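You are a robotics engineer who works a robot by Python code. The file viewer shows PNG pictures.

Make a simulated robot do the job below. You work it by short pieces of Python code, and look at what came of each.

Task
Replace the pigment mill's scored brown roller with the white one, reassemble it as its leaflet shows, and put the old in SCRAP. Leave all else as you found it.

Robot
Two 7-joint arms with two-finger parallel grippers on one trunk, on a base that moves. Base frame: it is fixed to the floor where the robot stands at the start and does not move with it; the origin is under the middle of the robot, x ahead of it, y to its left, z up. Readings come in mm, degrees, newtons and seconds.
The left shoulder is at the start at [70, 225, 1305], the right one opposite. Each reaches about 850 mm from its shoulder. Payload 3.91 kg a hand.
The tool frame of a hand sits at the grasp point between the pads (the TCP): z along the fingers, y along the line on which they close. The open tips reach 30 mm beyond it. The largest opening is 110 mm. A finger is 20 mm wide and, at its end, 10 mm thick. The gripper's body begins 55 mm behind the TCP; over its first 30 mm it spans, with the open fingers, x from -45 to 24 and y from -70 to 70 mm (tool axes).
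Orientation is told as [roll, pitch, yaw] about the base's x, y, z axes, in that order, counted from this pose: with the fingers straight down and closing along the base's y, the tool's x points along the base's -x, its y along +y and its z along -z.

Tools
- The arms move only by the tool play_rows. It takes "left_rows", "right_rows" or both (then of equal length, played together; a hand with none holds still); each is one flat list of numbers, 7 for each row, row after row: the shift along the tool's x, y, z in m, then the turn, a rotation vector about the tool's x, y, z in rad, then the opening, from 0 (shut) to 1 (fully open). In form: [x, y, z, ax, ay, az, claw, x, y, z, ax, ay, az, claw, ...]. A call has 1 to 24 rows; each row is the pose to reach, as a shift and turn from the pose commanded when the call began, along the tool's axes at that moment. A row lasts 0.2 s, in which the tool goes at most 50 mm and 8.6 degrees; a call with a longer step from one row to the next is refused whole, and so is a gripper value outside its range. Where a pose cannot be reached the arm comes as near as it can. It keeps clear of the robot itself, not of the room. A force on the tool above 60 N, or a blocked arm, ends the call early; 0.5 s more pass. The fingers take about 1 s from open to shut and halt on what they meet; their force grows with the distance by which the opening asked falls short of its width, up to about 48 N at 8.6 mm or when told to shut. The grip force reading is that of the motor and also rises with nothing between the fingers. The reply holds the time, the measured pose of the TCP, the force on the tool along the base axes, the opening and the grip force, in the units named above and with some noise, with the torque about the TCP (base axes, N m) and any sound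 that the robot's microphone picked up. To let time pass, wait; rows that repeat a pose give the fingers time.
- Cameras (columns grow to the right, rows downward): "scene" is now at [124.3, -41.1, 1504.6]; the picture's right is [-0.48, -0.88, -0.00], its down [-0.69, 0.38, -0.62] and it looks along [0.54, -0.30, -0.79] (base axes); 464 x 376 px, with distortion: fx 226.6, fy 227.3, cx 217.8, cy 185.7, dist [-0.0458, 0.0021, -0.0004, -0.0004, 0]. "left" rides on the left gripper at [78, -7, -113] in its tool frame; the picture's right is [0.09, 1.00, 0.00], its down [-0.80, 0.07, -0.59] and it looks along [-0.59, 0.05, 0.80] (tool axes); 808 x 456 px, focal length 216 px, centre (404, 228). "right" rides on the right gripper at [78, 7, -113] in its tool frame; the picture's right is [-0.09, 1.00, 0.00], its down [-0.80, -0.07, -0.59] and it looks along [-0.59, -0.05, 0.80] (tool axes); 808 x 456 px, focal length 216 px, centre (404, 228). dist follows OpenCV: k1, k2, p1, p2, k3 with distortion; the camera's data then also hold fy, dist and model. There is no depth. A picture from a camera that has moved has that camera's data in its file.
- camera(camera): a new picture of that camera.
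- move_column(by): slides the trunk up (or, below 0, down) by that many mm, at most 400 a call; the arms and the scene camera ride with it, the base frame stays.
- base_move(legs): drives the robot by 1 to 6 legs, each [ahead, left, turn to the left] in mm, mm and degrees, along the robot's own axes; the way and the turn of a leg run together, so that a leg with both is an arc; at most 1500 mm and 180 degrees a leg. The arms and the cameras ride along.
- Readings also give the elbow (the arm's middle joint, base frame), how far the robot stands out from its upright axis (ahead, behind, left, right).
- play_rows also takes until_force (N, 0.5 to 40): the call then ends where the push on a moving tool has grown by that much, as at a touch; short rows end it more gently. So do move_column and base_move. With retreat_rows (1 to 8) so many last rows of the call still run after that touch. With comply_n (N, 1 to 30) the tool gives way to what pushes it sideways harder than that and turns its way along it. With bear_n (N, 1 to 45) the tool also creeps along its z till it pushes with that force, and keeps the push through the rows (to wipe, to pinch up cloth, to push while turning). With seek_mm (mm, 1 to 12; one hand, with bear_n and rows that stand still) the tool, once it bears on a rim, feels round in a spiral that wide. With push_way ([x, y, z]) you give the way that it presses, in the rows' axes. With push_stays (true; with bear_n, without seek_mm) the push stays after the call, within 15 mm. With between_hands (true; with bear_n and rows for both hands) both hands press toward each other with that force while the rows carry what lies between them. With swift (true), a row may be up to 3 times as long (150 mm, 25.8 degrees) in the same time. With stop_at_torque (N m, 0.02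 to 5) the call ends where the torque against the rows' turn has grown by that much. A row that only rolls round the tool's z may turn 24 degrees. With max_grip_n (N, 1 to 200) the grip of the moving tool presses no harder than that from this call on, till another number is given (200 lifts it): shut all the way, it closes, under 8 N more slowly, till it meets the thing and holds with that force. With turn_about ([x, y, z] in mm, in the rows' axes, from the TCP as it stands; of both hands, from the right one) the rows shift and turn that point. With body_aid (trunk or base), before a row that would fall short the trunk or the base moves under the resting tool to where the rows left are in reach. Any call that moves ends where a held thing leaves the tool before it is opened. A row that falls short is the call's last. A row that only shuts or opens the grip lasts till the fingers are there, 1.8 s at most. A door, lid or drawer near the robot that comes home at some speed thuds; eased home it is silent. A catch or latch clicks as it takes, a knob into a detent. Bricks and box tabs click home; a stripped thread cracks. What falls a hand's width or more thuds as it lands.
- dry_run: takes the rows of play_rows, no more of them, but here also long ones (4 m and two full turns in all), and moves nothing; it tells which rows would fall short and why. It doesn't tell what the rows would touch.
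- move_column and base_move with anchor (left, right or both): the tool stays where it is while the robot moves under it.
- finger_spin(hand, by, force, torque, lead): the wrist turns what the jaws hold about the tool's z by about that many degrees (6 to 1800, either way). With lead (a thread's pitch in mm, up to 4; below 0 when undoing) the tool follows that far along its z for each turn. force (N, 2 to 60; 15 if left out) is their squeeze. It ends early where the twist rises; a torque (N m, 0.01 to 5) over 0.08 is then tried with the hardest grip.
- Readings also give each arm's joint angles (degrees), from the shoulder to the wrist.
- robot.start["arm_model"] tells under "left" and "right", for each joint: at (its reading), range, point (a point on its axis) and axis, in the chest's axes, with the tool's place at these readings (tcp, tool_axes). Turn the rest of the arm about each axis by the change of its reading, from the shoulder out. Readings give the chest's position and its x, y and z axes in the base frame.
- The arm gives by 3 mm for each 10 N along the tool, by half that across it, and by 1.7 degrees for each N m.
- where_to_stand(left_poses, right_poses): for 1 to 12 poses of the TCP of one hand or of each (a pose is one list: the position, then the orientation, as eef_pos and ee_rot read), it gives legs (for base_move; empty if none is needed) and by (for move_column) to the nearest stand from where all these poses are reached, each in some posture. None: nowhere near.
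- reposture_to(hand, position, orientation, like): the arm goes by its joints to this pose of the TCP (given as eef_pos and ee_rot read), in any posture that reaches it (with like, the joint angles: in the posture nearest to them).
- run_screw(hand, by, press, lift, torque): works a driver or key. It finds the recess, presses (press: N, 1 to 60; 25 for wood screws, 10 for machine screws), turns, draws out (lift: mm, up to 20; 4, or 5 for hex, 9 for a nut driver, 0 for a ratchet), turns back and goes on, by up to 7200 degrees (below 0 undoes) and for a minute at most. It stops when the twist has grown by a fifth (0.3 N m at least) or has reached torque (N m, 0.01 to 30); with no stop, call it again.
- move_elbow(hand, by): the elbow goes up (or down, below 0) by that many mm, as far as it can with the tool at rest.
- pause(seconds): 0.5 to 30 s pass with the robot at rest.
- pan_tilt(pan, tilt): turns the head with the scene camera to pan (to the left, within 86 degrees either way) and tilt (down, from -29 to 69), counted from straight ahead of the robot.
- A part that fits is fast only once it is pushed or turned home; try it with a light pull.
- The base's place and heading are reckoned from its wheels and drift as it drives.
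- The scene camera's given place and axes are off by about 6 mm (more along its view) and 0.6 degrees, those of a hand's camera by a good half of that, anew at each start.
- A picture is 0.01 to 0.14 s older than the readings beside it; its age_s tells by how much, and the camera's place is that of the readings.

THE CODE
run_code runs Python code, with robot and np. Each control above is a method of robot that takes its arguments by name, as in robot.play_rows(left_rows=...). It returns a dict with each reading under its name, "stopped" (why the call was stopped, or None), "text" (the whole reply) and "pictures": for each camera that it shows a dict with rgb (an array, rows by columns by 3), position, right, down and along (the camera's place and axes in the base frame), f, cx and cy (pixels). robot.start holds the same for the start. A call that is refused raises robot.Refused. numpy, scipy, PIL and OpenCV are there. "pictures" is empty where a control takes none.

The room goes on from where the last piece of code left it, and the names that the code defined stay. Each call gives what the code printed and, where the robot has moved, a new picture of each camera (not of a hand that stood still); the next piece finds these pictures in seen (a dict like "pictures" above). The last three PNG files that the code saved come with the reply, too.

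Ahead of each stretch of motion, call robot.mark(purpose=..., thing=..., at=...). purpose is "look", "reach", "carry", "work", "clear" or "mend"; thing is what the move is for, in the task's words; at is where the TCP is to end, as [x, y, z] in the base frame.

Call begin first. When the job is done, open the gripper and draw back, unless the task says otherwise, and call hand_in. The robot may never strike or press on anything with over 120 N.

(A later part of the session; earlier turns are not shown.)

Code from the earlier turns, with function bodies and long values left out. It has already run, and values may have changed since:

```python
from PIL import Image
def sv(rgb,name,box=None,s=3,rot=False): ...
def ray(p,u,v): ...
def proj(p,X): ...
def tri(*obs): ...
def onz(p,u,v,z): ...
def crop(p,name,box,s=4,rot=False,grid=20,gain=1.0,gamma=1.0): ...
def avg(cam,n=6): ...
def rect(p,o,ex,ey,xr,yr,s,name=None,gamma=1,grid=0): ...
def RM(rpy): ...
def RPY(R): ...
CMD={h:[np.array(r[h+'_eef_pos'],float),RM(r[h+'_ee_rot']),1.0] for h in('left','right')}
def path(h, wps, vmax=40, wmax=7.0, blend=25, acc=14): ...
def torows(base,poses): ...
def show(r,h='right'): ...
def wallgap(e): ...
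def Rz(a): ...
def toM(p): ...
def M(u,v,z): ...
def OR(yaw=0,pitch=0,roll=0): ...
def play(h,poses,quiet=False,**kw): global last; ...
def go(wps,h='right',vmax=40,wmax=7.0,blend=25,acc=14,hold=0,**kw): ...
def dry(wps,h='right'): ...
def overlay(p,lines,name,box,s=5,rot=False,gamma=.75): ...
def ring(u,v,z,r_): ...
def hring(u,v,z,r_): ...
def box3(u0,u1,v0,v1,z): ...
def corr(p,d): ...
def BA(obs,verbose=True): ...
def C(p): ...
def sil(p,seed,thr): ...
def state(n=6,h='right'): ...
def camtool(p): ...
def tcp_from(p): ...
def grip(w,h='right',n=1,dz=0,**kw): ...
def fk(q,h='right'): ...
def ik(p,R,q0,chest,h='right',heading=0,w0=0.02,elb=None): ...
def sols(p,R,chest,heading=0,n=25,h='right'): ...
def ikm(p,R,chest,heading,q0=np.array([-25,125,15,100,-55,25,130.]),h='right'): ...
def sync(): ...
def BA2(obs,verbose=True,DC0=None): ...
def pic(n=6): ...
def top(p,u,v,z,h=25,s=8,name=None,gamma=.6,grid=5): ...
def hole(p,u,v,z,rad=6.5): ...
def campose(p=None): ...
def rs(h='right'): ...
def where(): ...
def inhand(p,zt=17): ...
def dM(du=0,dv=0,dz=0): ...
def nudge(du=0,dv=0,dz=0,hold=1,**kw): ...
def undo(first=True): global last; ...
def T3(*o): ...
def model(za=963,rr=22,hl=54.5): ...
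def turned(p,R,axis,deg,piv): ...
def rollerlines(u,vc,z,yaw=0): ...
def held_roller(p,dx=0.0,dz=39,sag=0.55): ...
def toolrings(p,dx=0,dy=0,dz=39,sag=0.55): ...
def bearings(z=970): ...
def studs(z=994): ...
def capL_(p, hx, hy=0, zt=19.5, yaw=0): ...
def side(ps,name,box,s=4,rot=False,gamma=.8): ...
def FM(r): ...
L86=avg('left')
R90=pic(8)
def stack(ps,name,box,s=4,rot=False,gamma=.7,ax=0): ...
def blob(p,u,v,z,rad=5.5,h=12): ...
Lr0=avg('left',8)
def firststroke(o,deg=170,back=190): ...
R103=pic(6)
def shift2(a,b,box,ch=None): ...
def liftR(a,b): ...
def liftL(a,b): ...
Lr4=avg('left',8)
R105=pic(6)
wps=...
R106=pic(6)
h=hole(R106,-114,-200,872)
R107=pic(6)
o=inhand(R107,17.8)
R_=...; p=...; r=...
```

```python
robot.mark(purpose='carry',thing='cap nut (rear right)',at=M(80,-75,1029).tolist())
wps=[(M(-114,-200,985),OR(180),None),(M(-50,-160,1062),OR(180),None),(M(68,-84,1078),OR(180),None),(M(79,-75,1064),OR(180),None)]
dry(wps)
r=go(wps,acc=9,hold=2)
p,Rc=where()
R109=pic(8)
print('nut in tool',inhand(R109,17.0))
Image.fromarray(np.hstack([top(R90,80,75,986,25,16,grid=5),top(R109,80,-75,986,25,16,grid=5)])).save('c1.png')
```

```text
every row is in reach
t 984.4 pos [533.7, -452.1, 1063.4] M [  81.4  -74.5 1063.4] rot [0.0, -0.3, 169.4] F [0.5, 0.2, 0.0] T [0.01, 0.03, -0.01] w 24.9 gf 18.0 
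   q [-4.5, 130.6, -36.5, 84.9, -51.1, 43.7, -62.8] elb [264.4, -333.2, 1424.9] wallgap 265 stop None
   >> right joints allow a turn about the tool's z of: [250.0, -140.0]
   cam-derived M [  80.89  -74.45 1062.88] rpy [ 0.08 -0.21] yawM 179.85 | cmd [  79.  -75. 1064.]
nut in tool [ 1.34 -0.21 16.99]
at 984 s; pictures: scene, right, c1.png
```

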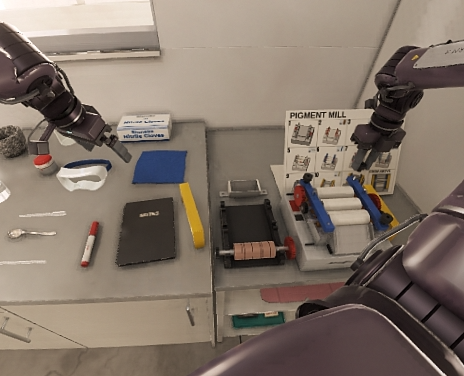

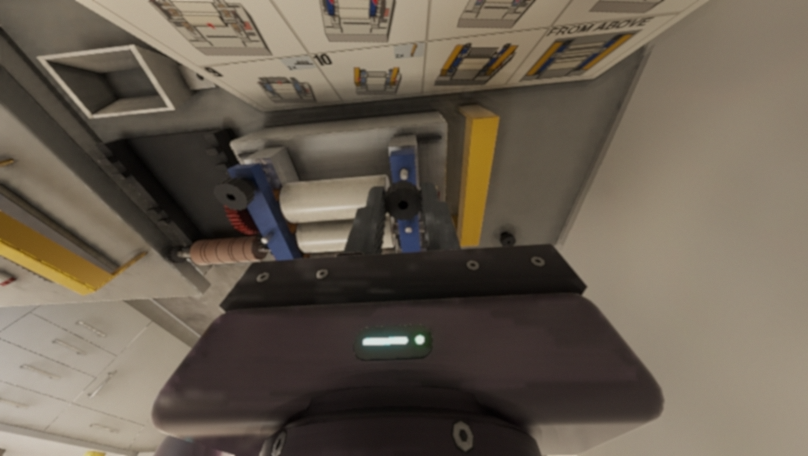

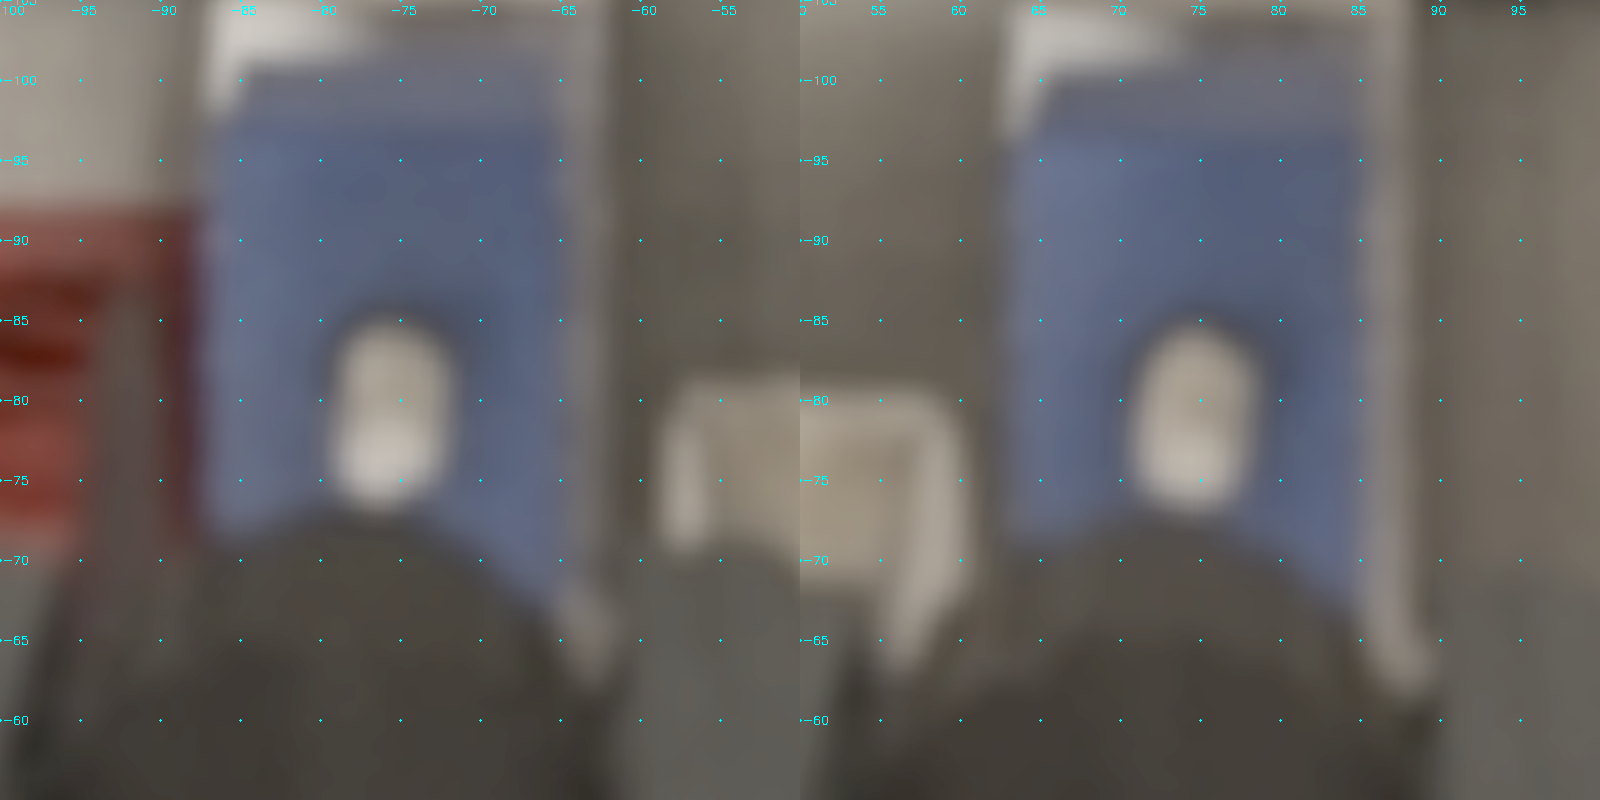

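```python
def nut_on(du,dv,zt):
    p,R_,g=CMD['right']
    r=play('right',[(p+dM(du*min(1,d/9),dv*min(1,d/9),-d),R_,0.) for d in (4,9,14,18,21,24,26.5,29,31.5,34,36,38,40,42)],until_force=4)
    q,Rc=where();FM(r)
    z=(q[2]+r['right_eef_pos'][2])/2-zt
    print('nut top',round(z,1))
    if z>1014:
        p,R_,g=CMD['right']
        r=play('right',[(p,R_,0.)]*3,bear_n=6,seek_mm=3)
        q,Rc=where();FM(r);print('nut top',round((q[2]+r['right_eef_pos'][2])/2-zt,1))
nut_on(-1.8,-.5,17.0)
R110=pic(8);print('nut in tool',inhand(R110,17.0))
```

```text
t 987.3 pos [533.2, -452.2, 1032.3] M [  81.   -74.7 1032.3] rot [0.0, -0.2, 169.5] F [0.9, -0.4, 0.2] T [0.0, -0.04, 0.03] w 24.9 gf 17.2 
   q [-5.1, 127.2, -37.0, 85.4, -49.2, 40.1, -61.9] elb [266.6, -340.7, 1409.5] wallgap 258 stop stopped in row 12 (right hand): the force on the tool changed by as much as was asked; the commanded pose now lies on the row's line, as far along as the tool got
   >> right joints allow a turn about the tool's z of: [250.0, -140.0]
   >> stopped in row 12 (right hand): the force on the tool changed by as much as was asked; the commanded pose now lies on the row's line, as far along as the tool got
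   cam-derived M [  80.49  -74.32 1030.68] rpy [ 0.1  -0.14] yawM 179.89 | cmd [  80.96  -74.69 1032.3 ]
   F(M) [ 1.  -0.2  0.2] T(M) [ 0.01 -0.04  0.03]
nut top 1014.5
t 992.8 pos [532.9, -452.0, 1031.9] M [  80.6  -74.5 1031.9] rot [0.3, 0.6, 169.4] F [1.7, -0.5, 0.4] T [0.03, -0.03, 0.0] w 24.9 gf 17.7 
   q [-3.8, 127.2, -37.7, 86.3, -48.9, 38.9, -61.5] elb [258.5, -344.6, 1413.3] wallgap 253 stop stopped in row 3 (right hand): it sank and bears again, or is held from two sides; the commanded pose is now the measured one
   >> right joints allow a turn about the tool's z of: [250.0, -140.0]
   >> the right tool went since the first touch: [-0.3, 0.2, -0.3]
   >> stopped in row 3 (right hand): it sank and bears again, or is held from two sides; the commanded pose is now the measured one
   cam-derived M [  81.22  -74.33 1030.24] rpy [0.33 0.68] yawM 179.88 | cmd [  80.63  -74.55 1031.9 ]
   F(M) [ 1.8 -0.2  0.4] T(M) [ 0.04 -0.02  0.  ]
nut top 1014.1
nut in tool [ 1.68 -0.47 17.02]
at 993 s; pictures: scene, right
```

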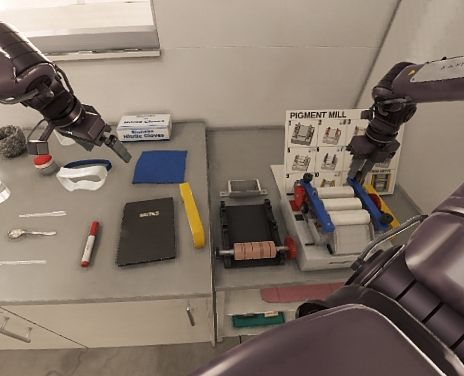

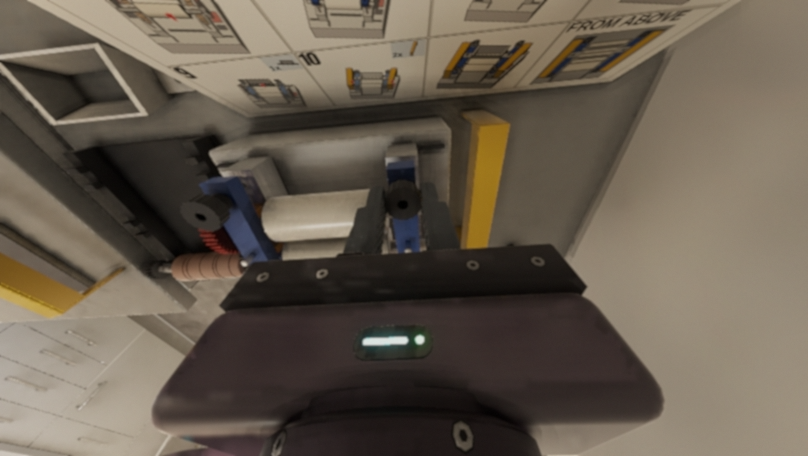

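```python
robot.mark(purpose='work',thing='cap nut (rear right)',at=M(81,-75,1025).tolist())
p,R_,g=CMD['right']
Rv=OR(179.9)
p=p+dM(1.0,0,0)
piv=p+Rv@np.array([1.5,-.3,30.])
ps=[(p,Rv,0.)]*2
for k in range(1,22):
    pp,RR=turned(p,Rv,[0,0,1],-8.2*k,piv);ps.append((pp,RR,0.))
r=play('right',ps,bear_n=4);FM(r)
q,Rc=where();print('nut top',round((q[2]+r['right_eef_pos'][2])/2-17,1),'piv',toM(piv))
R111=pic(8);print('nut in tool',inhand(R111,17.0))
```

```text
t 998.1 pos [534.8, -451.5, 1030.1] M [  82.4  -73.7 1030.1] rot [-0.1, 0.3, -2.8] F [-3.0, -2.3, 2.4] T [-0.07, 0.11, -0.01] w 24.9 gf 17.7 
   q [14.7, 105.7, -25.3, 75.3, -84.3, 17.0, 91.6] elb [250.2, -393.0, 1317.3] wallgap 204 stop None
   >> right joints allow a turn about the tool's z of: [80.0, -320.0]
   F(M) [-2.5 -2.8  2.4] T(M) [-0.09  0.1  -0.01]
   cam-derived M [  81.21  -73.99 1029.54] rpy [-0.07  0.35] yawM 7.62 | cmd [  82.41  -73.71 1030.1 ]
nut top 1012.8 piv [  83.13  -74.25 1001.9 ]
nut in tool [ 1.18 -0.13 17.01]
at 998 s; pictures: scene, right
```

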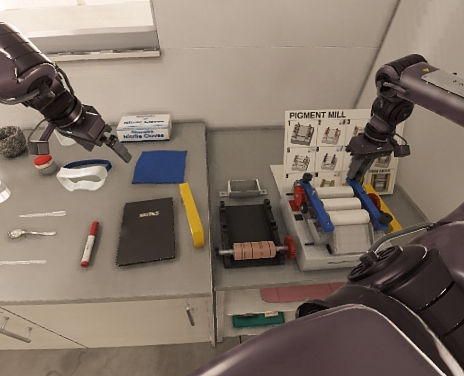

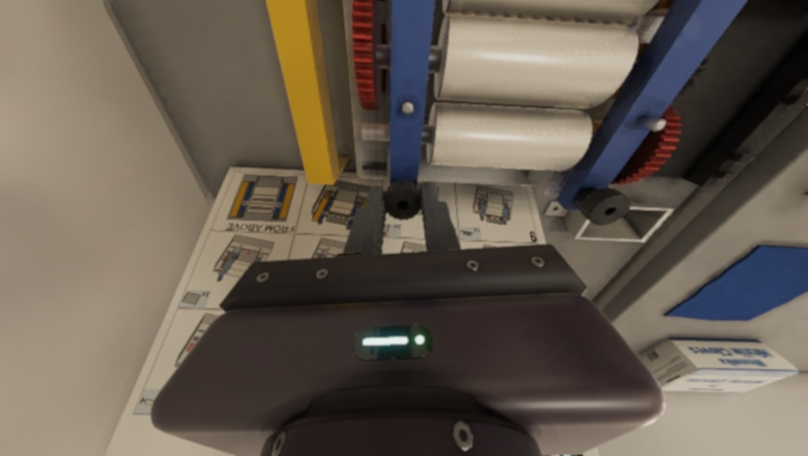

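```python
p,R_,g=CMD['right']
ax=M(81.3,-74.6,1029.8)
r=play('right',[(p+[0,0,.5],R_,34/110),(ax,R_,34/110)],quiet=True)
r=play('right',[(ax,Rz(a)@R_,34/110) for a in (12,33,56,79,102,125,146,163,172)]);where()
R112=pic(8);print('nut in tool',inhand(R112,17.0))
Lr5=avg('left',8)
stack([Lr4,Lr5],'c1.png',(70,190,150,250),11,rot=True,ax=1)
side([R103,R110,R112],'c2.png',(370,160,440,240),8,gamma=.6)
```

```text
t 1003.6 pos [535.6, -451.9, 1026.8] M [  83.3  -74.  1026.8] rot [-0.5, 0.6, 169.5] F [-0.2, 0.3, 0.4] T [0.0, 0.0, 0.01] w 34.2 gf 0.2 
   q [-10.6, 133.1, -42.2, 88.0, -33.0, 43.7, -52.2] elb [279.0, -317.8, 1430.5] wallgap 283 stop None
   >> right joints allow a turn about the tool's z of: [250.0, -150.0]
   cam-derived M [  81.31  -73.15 1027.71] rpy [-0.53  0.64] yawM 179.91 | cmd [  81.3  -74.6 1029.8]
nut in tool [-1.96  0.85 16.97]
at 1004 s; pictures: scene, right, c1.png, c2.png
```

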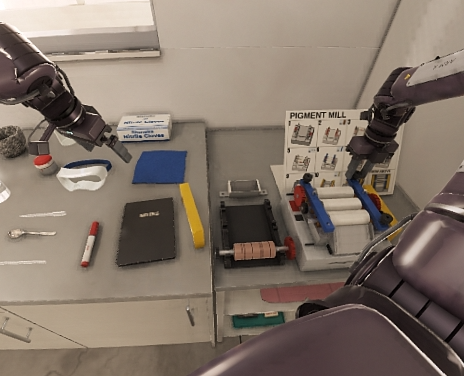

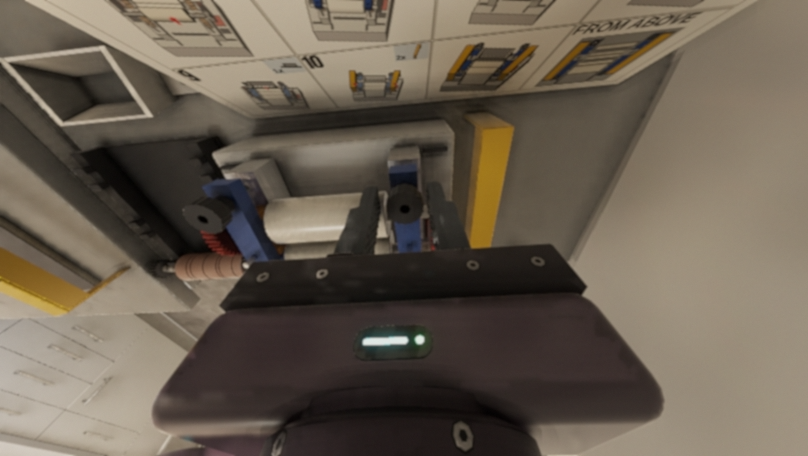

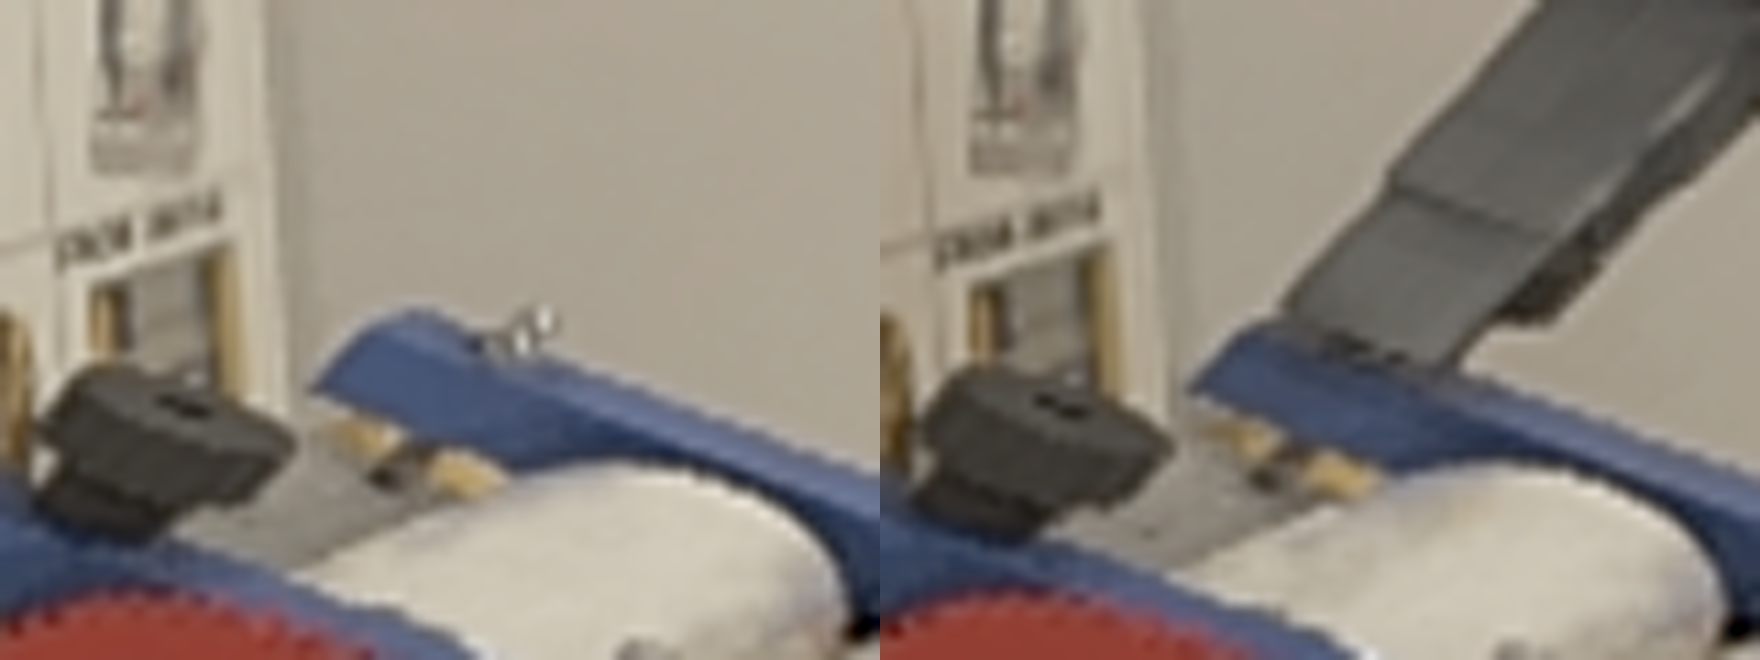

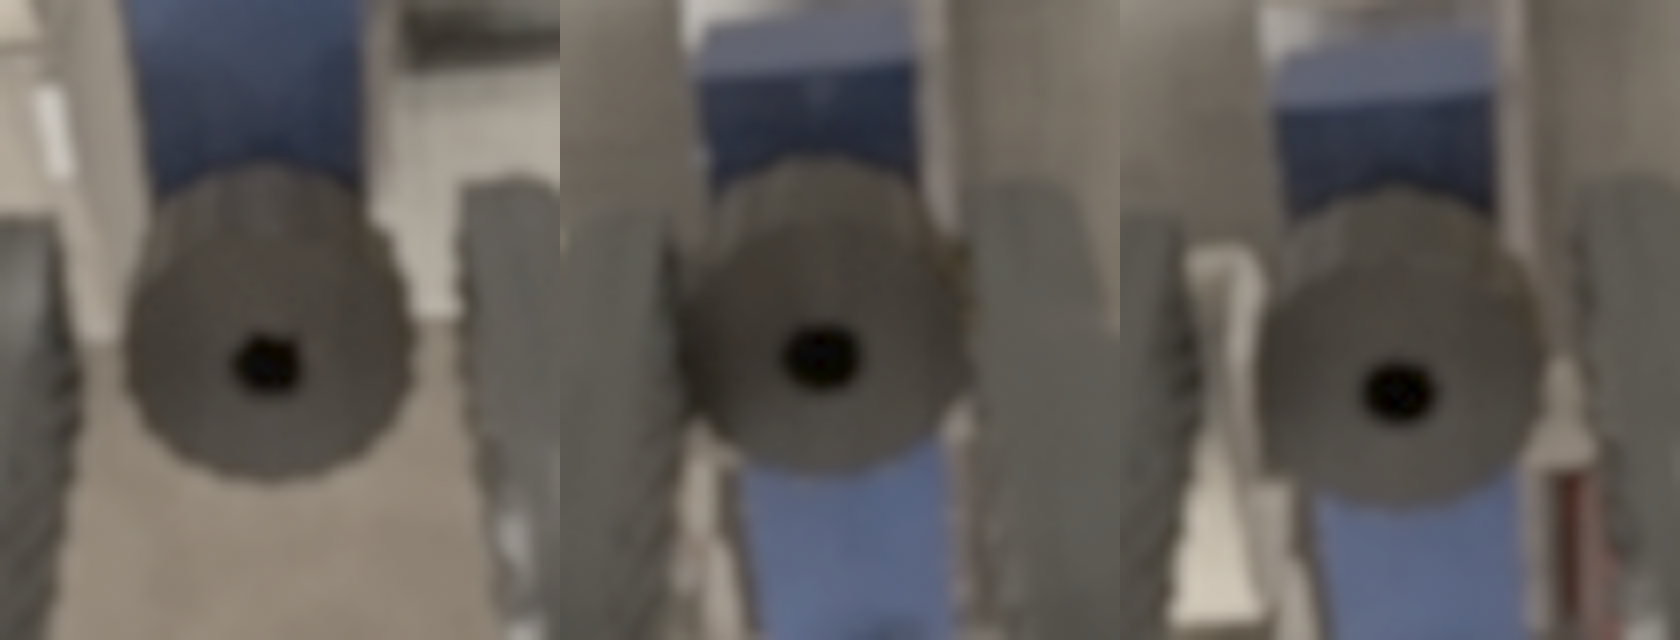

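```python
tot=172
last=robot.finger_spin(hand='right',by=1800,force=20,lead=1.0,torque=0.4);show(last)
q,Rc=where()
R113=pic(6);print('nut in tool',inhand(R113,15.0))
Lr6=avg('left',8);liftR(Lr0,Lr6)
```

```text
t 1065.3 pos [534.1, -453.3, 1023.6] M [  82.   -75.6 1023.6] rot [-0.2, 0.0, -61.1] F [1.0, 0.3, -0.1] T [0.02, 0.0, 0.01] w 39.2 gf 0.1 
   q [18.3, 105.1, -28.8, 76.1, -83.7, 16.1, 150.0] elb [247.9, -398.7, 1313.9] wallgap 198 stop None
   >> fingers rolled: 1130.0
   >> strokes: 7
   cam-derived M [  80.6   -75.02 1023.5 ] rpy [-0.05 -0.07] yawM -50.7 | cmd [  81.3  -74.6 1029.8]
nut in tool [-0.32 -0.5  15.  ]
static [ 0.06 -0.  ] cap end [ 0.05 -0.7 ] rel [-0.01 -0.7 ]
at 1065 s; pictures: scene, right
```

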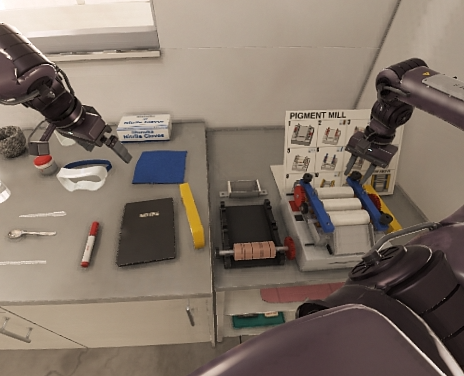

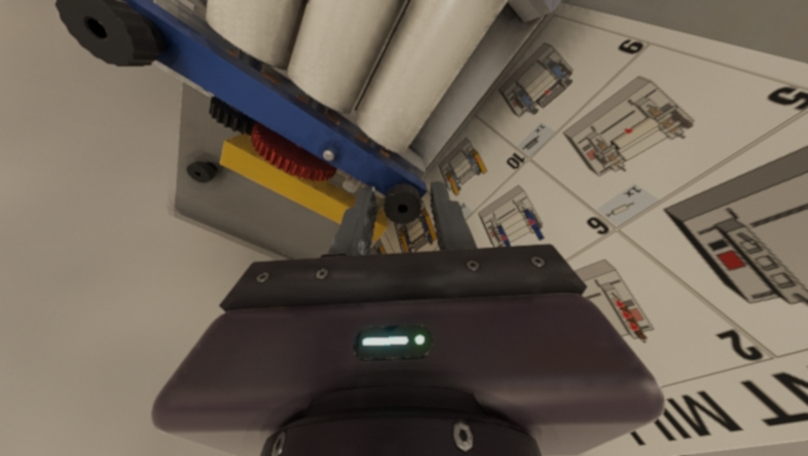

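```python
last=robot.finger_spin(hand='right',by=600,force=20,lead=1.0,torque=0.4);show(last)
q,Rc=where()
R114=pic(6);print('nut in tool',inhand(R114,15.0))
Lr7=avg('left',8);liftR(Lr0,Lr7)
stack([Lr4,Lr7],'c1.png',(0,150,150,250),6,rot=True,ax=1)
```

```text
t 1099.6 pos [532.8, -452.6, 1022.5] M [  80.6  -75.2 1022.5] rot [0.3, -0.5, 41.7] F [-0.7, 0.7, 0.0] T [-0.02, 0.03, -0.03] w 37.1 gf 0.0 
   q [10.6, 110.8, -30.2, 78.7, -75.1, 24.2, 50.7] elb [247.6, -387.7, 1340.9] wallgap 209 stop the twist at the wrist rose to the torque asked for
   >> fingers rolled: 256.0
   >> strokes: 4
   >> stopped: the twist at the wrist rose to the torque asked for
   cam-derived M [  78.32  -77.1  1021.06] rpy [ 0.43 -0.45] yawM 52.17 | cmd [  81.3  -74.6 1029.8]
nut in tool [-1.83 -0.57 15.01]
static [ 0.11 -0.  ] cap end [ 0.58 -0.76] rel [ 0.47 -0.76]
at 1100 s; pictures: scene, right, c1.png
```

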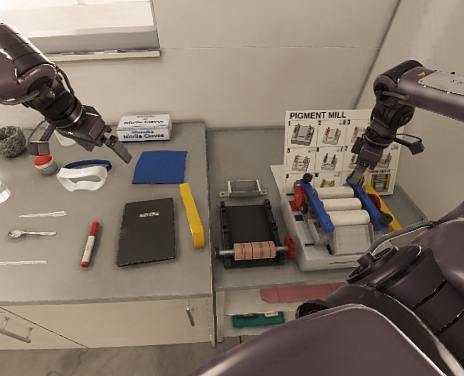

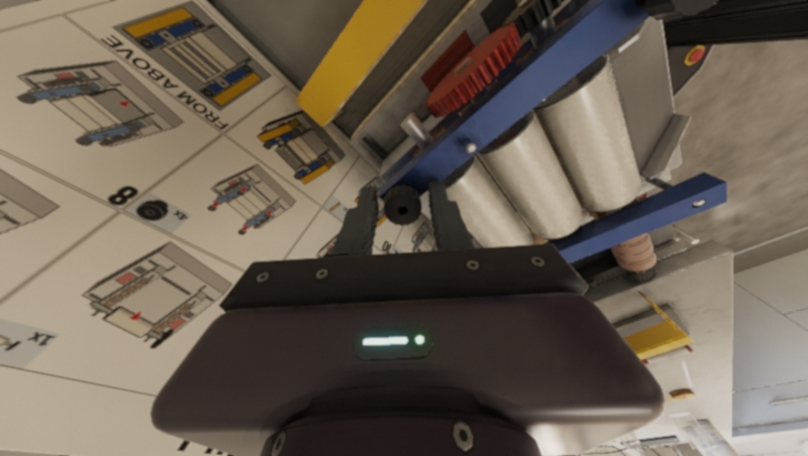

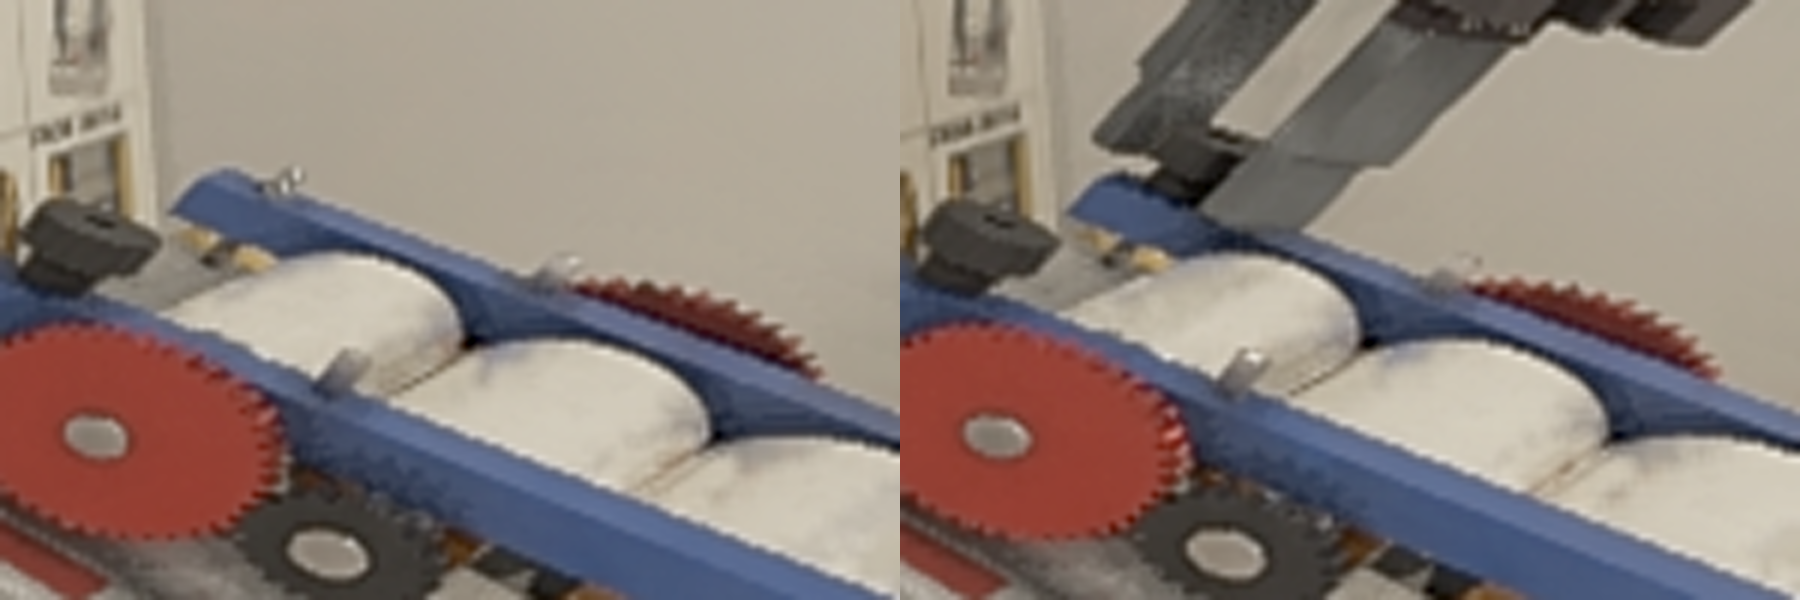

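```python
CMD['right'][2]=37/110;rs()
robot.mark(purpose='mend',thing='cap nut (rear left), which rocked the left cap up',at=M(80,75,1024).tolist())
p=toM(CMD['right'][0])
wps=[(M(p[0],p[1],1052),OR(52),40),(M(80,0,1060),OR(52),40),(M(80.5,75,1055),OR(52),40),(M(80.5,75,1042),OR(52),40)]
dry(wps)
r=go(wps,acc=9,hold=1)
q,Rc=where()
R115=pic(6);h=hole(R115,80,75,1006.7);print(h,'offset',h-toM(q)[:2])
```

```text
every row is in reach
t 1102.3 pos [562.7, -303.7, 1042.3] M [  83.    76.7 1042.3] rot [-0.3, -0.1, 41.7] F [-0.3, 0.0, 0.5] T [0.0, 0.03, 0.02] w 39.9 gf 0.1 
   q [-7.0, 119.7, -8.9, 98.3, -68.5, 26.3, 79.3] elb [277.7, -356.9, 1386.3] wallgap 245 stop None
   >> right joints allow a turn about the tool's z of: [90.0, -270.0]
   cam-derived M [  81.29   76.44 1043.3 ] rpy [-0.23 -0.06] yawM 52.2 | cmd [  80.5   75.  1042. ]
[80.59 75.01] offset [-0.7  -1.43]
at 1102 s; pictures: scene, right
```

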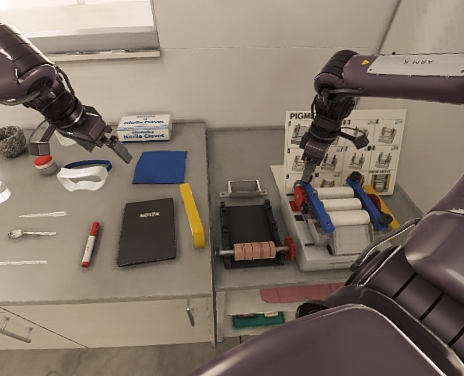

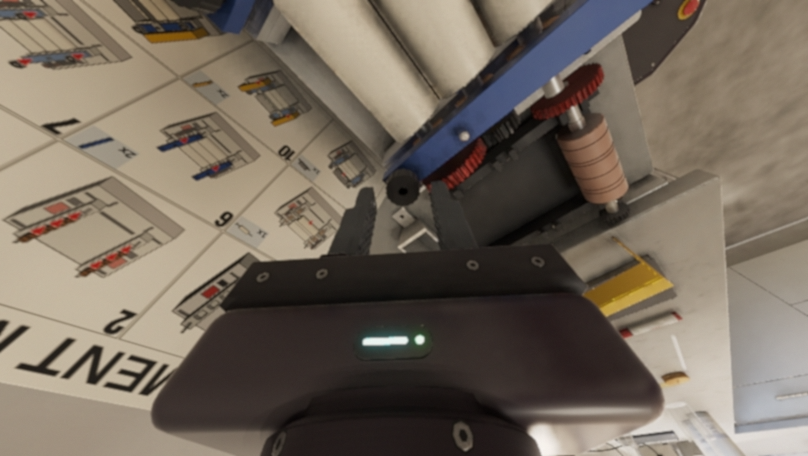

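```python
r=go([(M(79.8,73.6,1023.5),OR(52),38)],vmax=9,acc=6,hold=1,until_force=6)
q,Rc=where()
R116=pic(6);o=inhand(R116,q[2]-1006.7);print('nut in tool',o)
La=avg('left',8);liftL(L86,La)
if not r['stopped'] and np.hypot(o[0],o[1])<2:
    last=robot.finger_spin(hand='right',by=-360,force=20,lead=-1.0,torque=1.0);show(last)
    q,Rc=where()
    Lb=avg('left',8);liftL(L86,Lb)
    stack([La,Lb],'c1.png',(0,110,150,230),6,rot=True,ax=1)
```

```text
t 1103.7 pos [562.3, -304.0, 1025.6] M [  82.7   76.3 1025.6] rot [-0.1, 0.0, 41.7] F [0.3, 0.2, 0.0] T [0.0, -0.01, 0.02] w 39.1 gf 0.0 
   q [-8.7, 118.2, -9.1, 98.3, -67.0, 24.6, 79.7] elb [282.7, -358.8, 1376.8] wallgap 244 stop None
   >> right joints allow a turn about the tool's z of: [90.0, -270.0]
   cam-derived M [  81.26   76.26 1024.12] rpy [-0.07 -0.01] yawM 52.18 | cmd [  79.8   73.6 1023.5]
nut in tool [ 1.19 -0.35 17.42]
static [0.14 0.03] cap centre line dy 6.44
t 1127.2 pos [560.4, -304.8, 1026.0] M [  81.    75.2 1026. ] rot [0.0, -0.1, -138.6] F [0.3, 0.2, -0.8] T [-0.05, -0.01, 0.0] w 40.2 gf 0.0 
   q [-12.8, 133.7, -20.2, 102.0, -45.0, 34.2, -89.7] elb [290.2, -307.1, 1434.2] wallgap 296 stop None
   >> fingers rolled: -360.0
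   >> strokes: 3
   cam-derived M [  81.     75.88 1025.63] rpy [-0.01 -0.02] yawM -128.24 | cmd [  79.8   73.6 1023.5]
static [ 0.18 -0.24] cap centre line dy 6.41
at 1127 s; pictures: scene, right, c1.png
```

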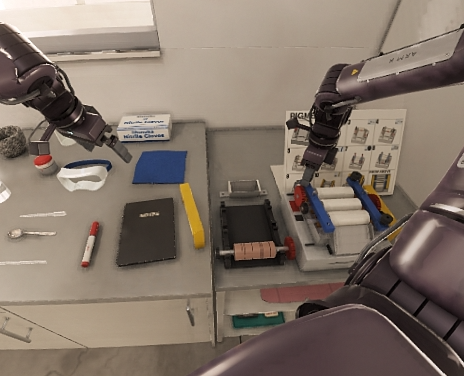

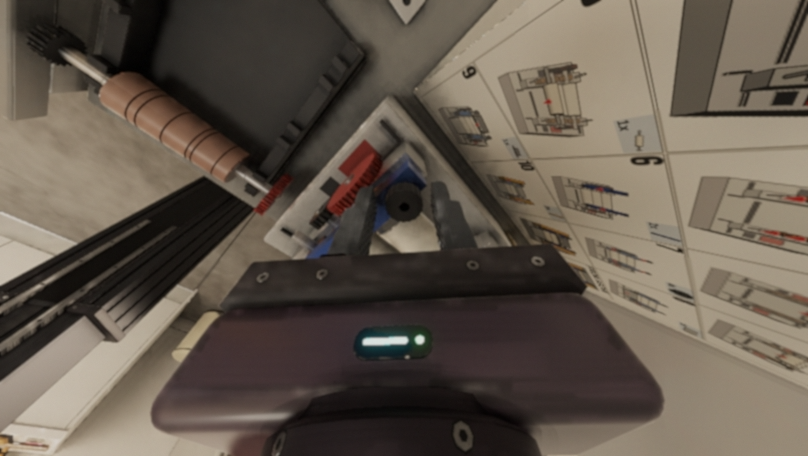

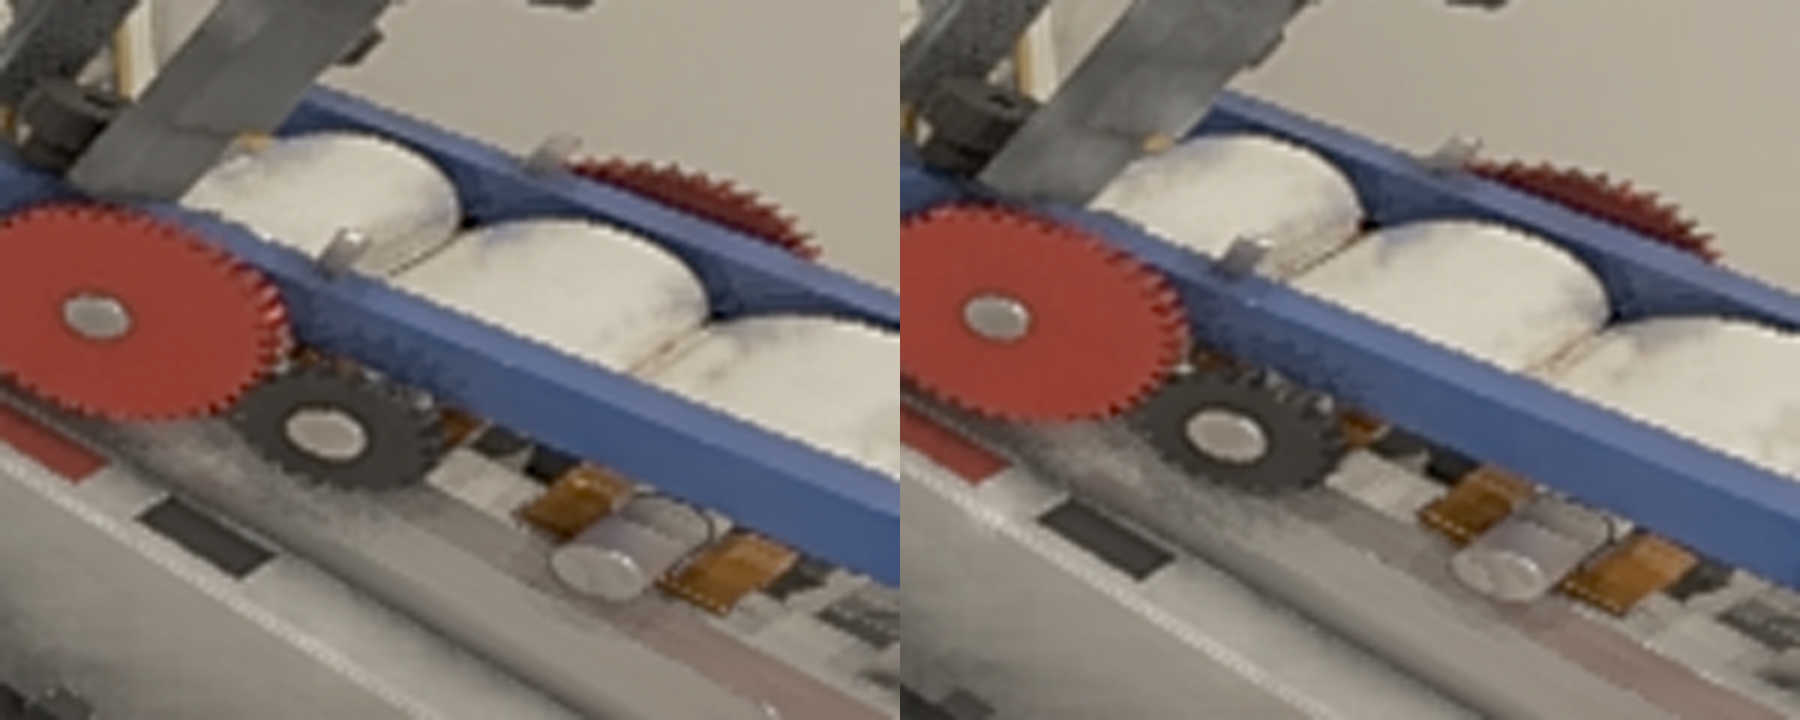

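```python
stack([La,Lb],'c1.png',(115,180,175,230),15,rot=True,ax=1,gamma=.5)
print('nut',shift2(La,Lb,(140,203,150,217)),'static gear',shift2(La,Lb,(110,160,155,192)),'cap rear end',shift2(La,Lb,(146,193,162,206),ch=1))
a=proj(La,[M(80,85,1000),M(80,85,1001)]);print(a,a[1]-a[0])
R117=pic(6)
crop(R117,'c2.png',(260,90,460,270),6,gamma=.6)
```

```text
nut [-0.09 -0.  ] static gear [-0.21 -0.14] cap rear end [-0.28 -0.15]
[[138.87 207.52]
 [138.5  207.96]] [-0.37  0.44]
at 1127 s; pictures: c1.png, c2.png
```

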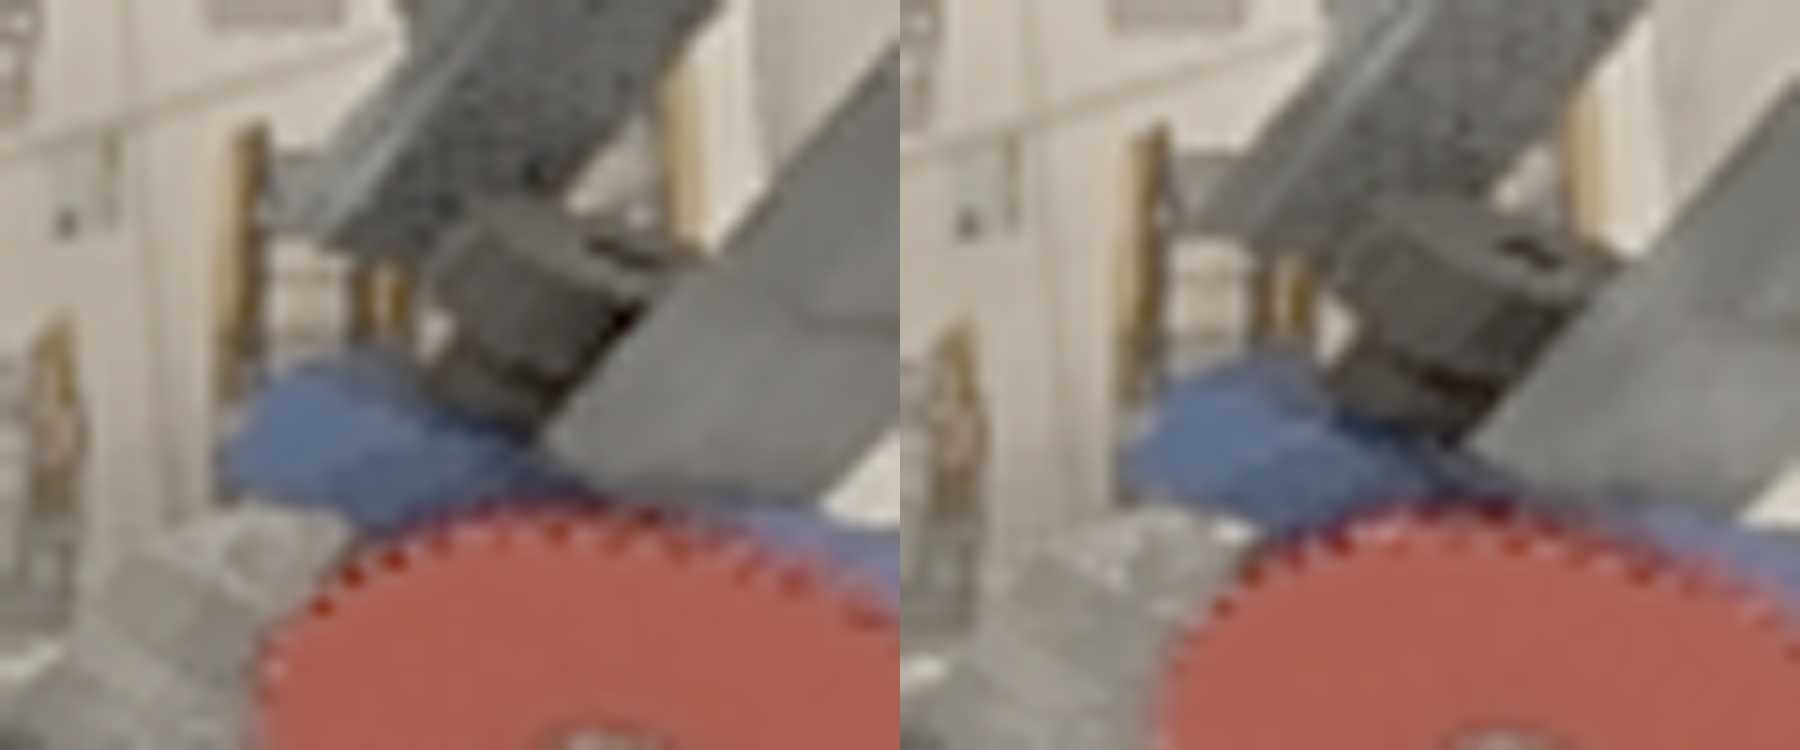

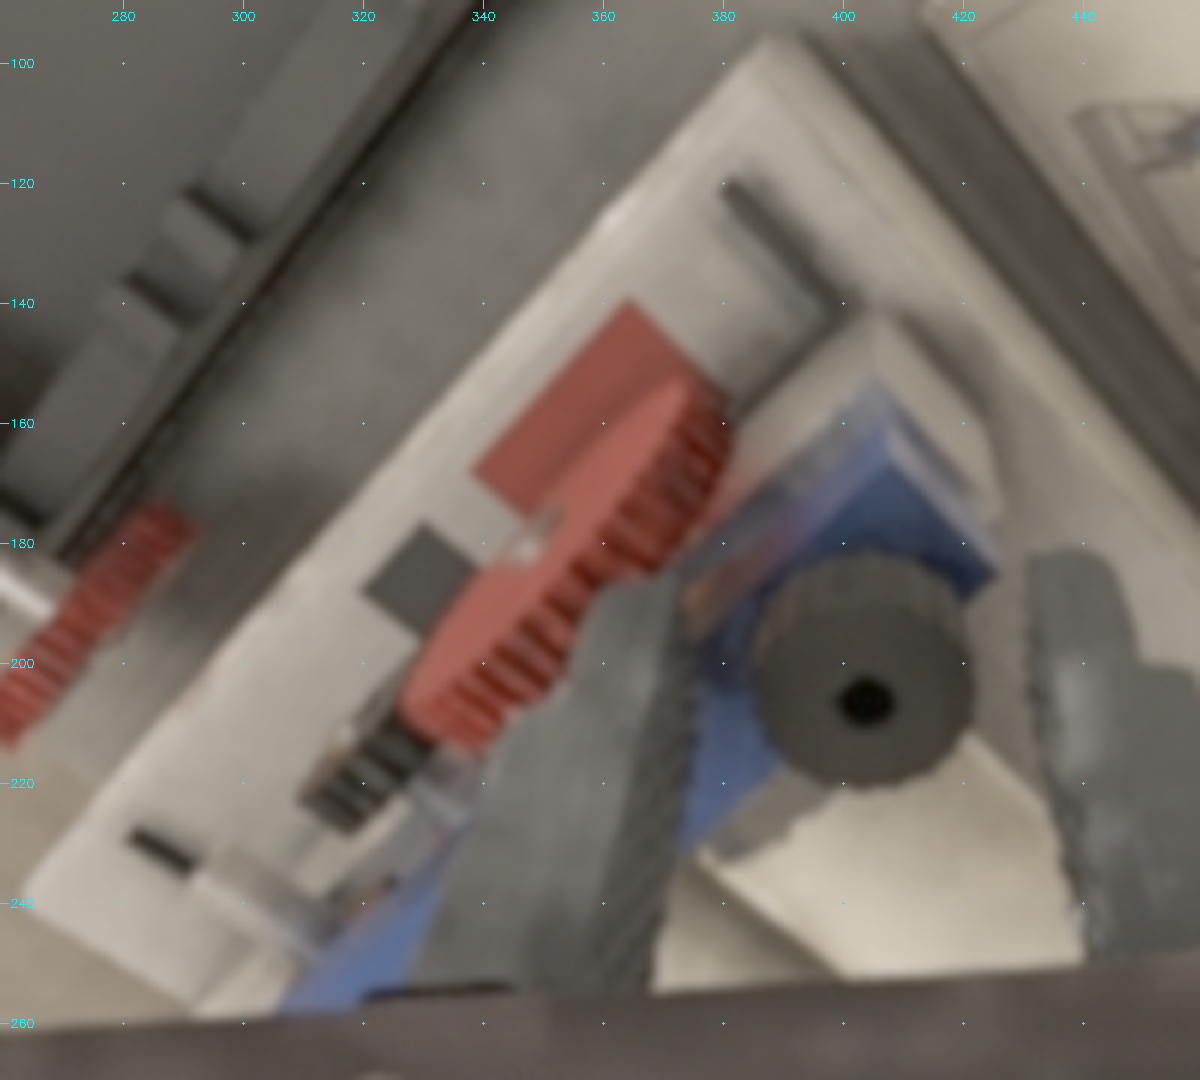

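```python
CMD['right'][2]=38/110;rs()
p,R_,g=CMD['right']
r=play('right',[(p,Rz(-a)@R_,36/110) for a in (12,33,56,79,102,125,146,160)],quiet=True)
r=grip(0,max_grip_n=20,quiet=True)
p,R_,g=CMD['right']
r=play('right',[(p+[0,0,a/360],Rz(a)@R_,0.) for a in (8,26,49,72,95,118,139,154,160)]);FM(r)
r=grip(36,quiet=True);where()
Lc=avg('left',8);liftL(L86,Lc)
stack([La,Lc],'c1.png',(115,180,175,230),15,rot=True,ax=1,gamma=.5)
```

```text
t 1132.8 pos [561.0, -304.3, 1025.9] M [  81.5   75.8 1025.9] rot [-0.1, -0.2, -138.7] F [-0.6, -3.1, 1.7] T [-0.04, 0.0, -0.04] w 23.3 gf 16.9 
   q [-13.3, 134.4, -20.5, 101.9, -44.1, 34.7, -89.5] elb [290.5, -304.1, 1433.6] wallgap 299 stop None
   >> right joints allow a turn about the tool's z of: [270.0, -90.0]
   F(M) [-0.  -3.2  1.7] T(M) [-0.04 -0.01 -0.04]
   cam-derived M [  81.35   75.87 1025.03] rpy [-0.03  0.05] yawM -128.15 | cmd [  81.     75.88 1026.07]
static [ 0.19 -0.28] cap centre line dy 6.42
at 1134 s; pictures: scene, right, c1.png
```

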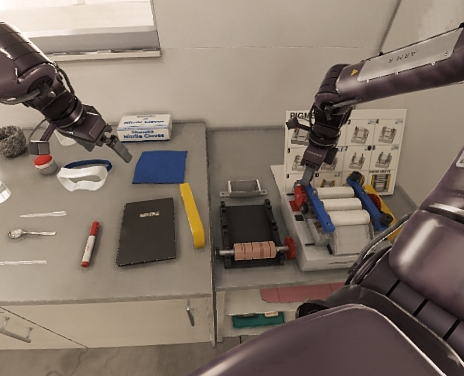

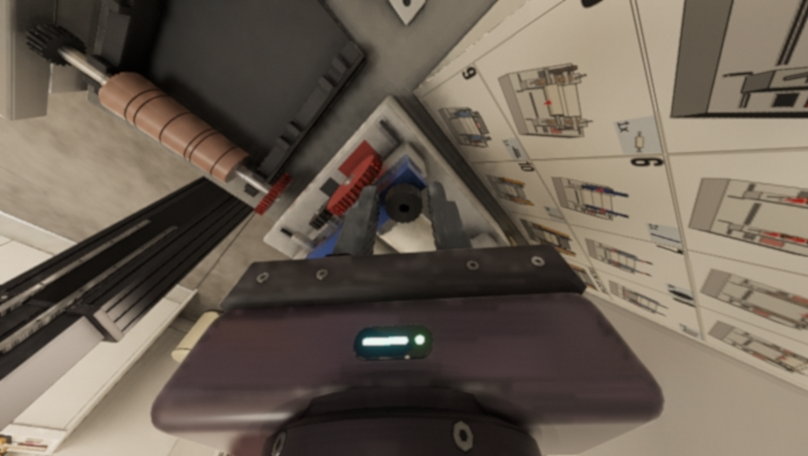

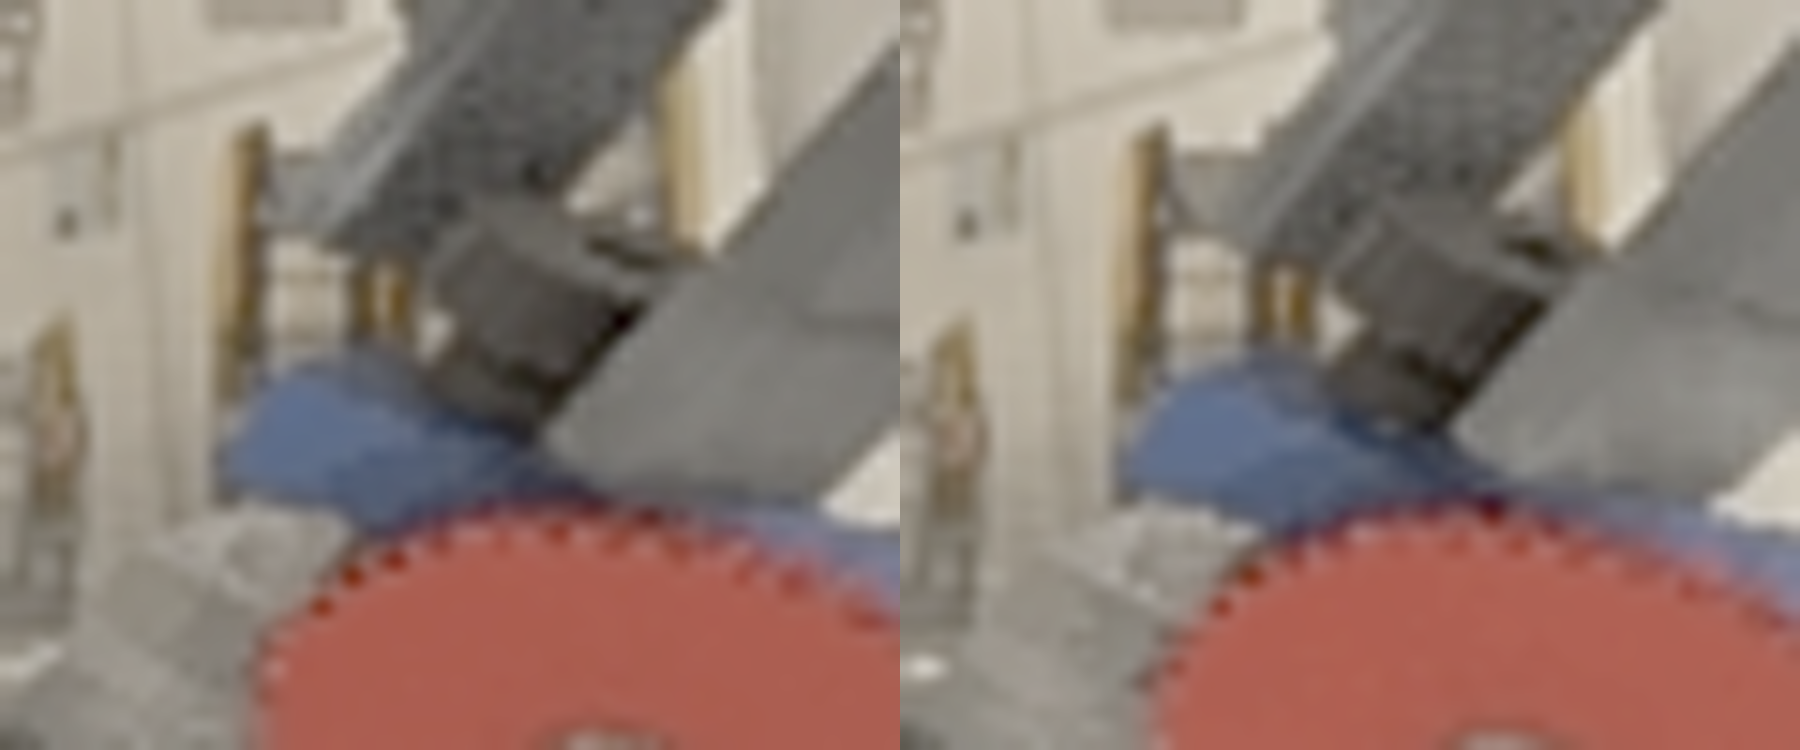

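```python
robot.mark(purpose='mend',thing='left bearing cap, front end raised',at=M(-75,75,1015).tolist())
p=toM(CMD['right'][0])
wps=[(M(p[0],p[1],1052),OR(228),36),(M(0,75,1060),OR(203),34),(M(-76,75,1055),OR(180),33),(M(-76,75,1035),OR(180),33)]
dry(wps)
r=go(wps,acc=9,hold=1)
q,Rc=where()
R118=pic(8)
Image.fromarray(top(R118,-70,75,996,30,14,grid=5)).save('c1.png')
```

```text
every row is in reach
t 1137.3 pos [406.8, -275.3, 1035.3] M [ -75.4   76.4 1035.3] rot [0.0, -0.1, 169.6] F [-0.7, 1.2, -0.2] T [0.0, -0.02, 0.0] w 33.4 gf 0.0 
   q [30.8, 133.4, -43.7, 134.0, -60.5, 22.3, -38.7] elb [148.0, -356.5, 1417.3] wallgap 220 stop None
   >> right joints allow a turn about the tool's z of: [210.0, -130.0]
   cam-derived M [ -76.03   75.35 1035.16] rpy [0.04 0.03] yawM 179.95 | cmd [ -76.   75. 1035.]
at 1137 s; pictures: scene, right, c1.png
```

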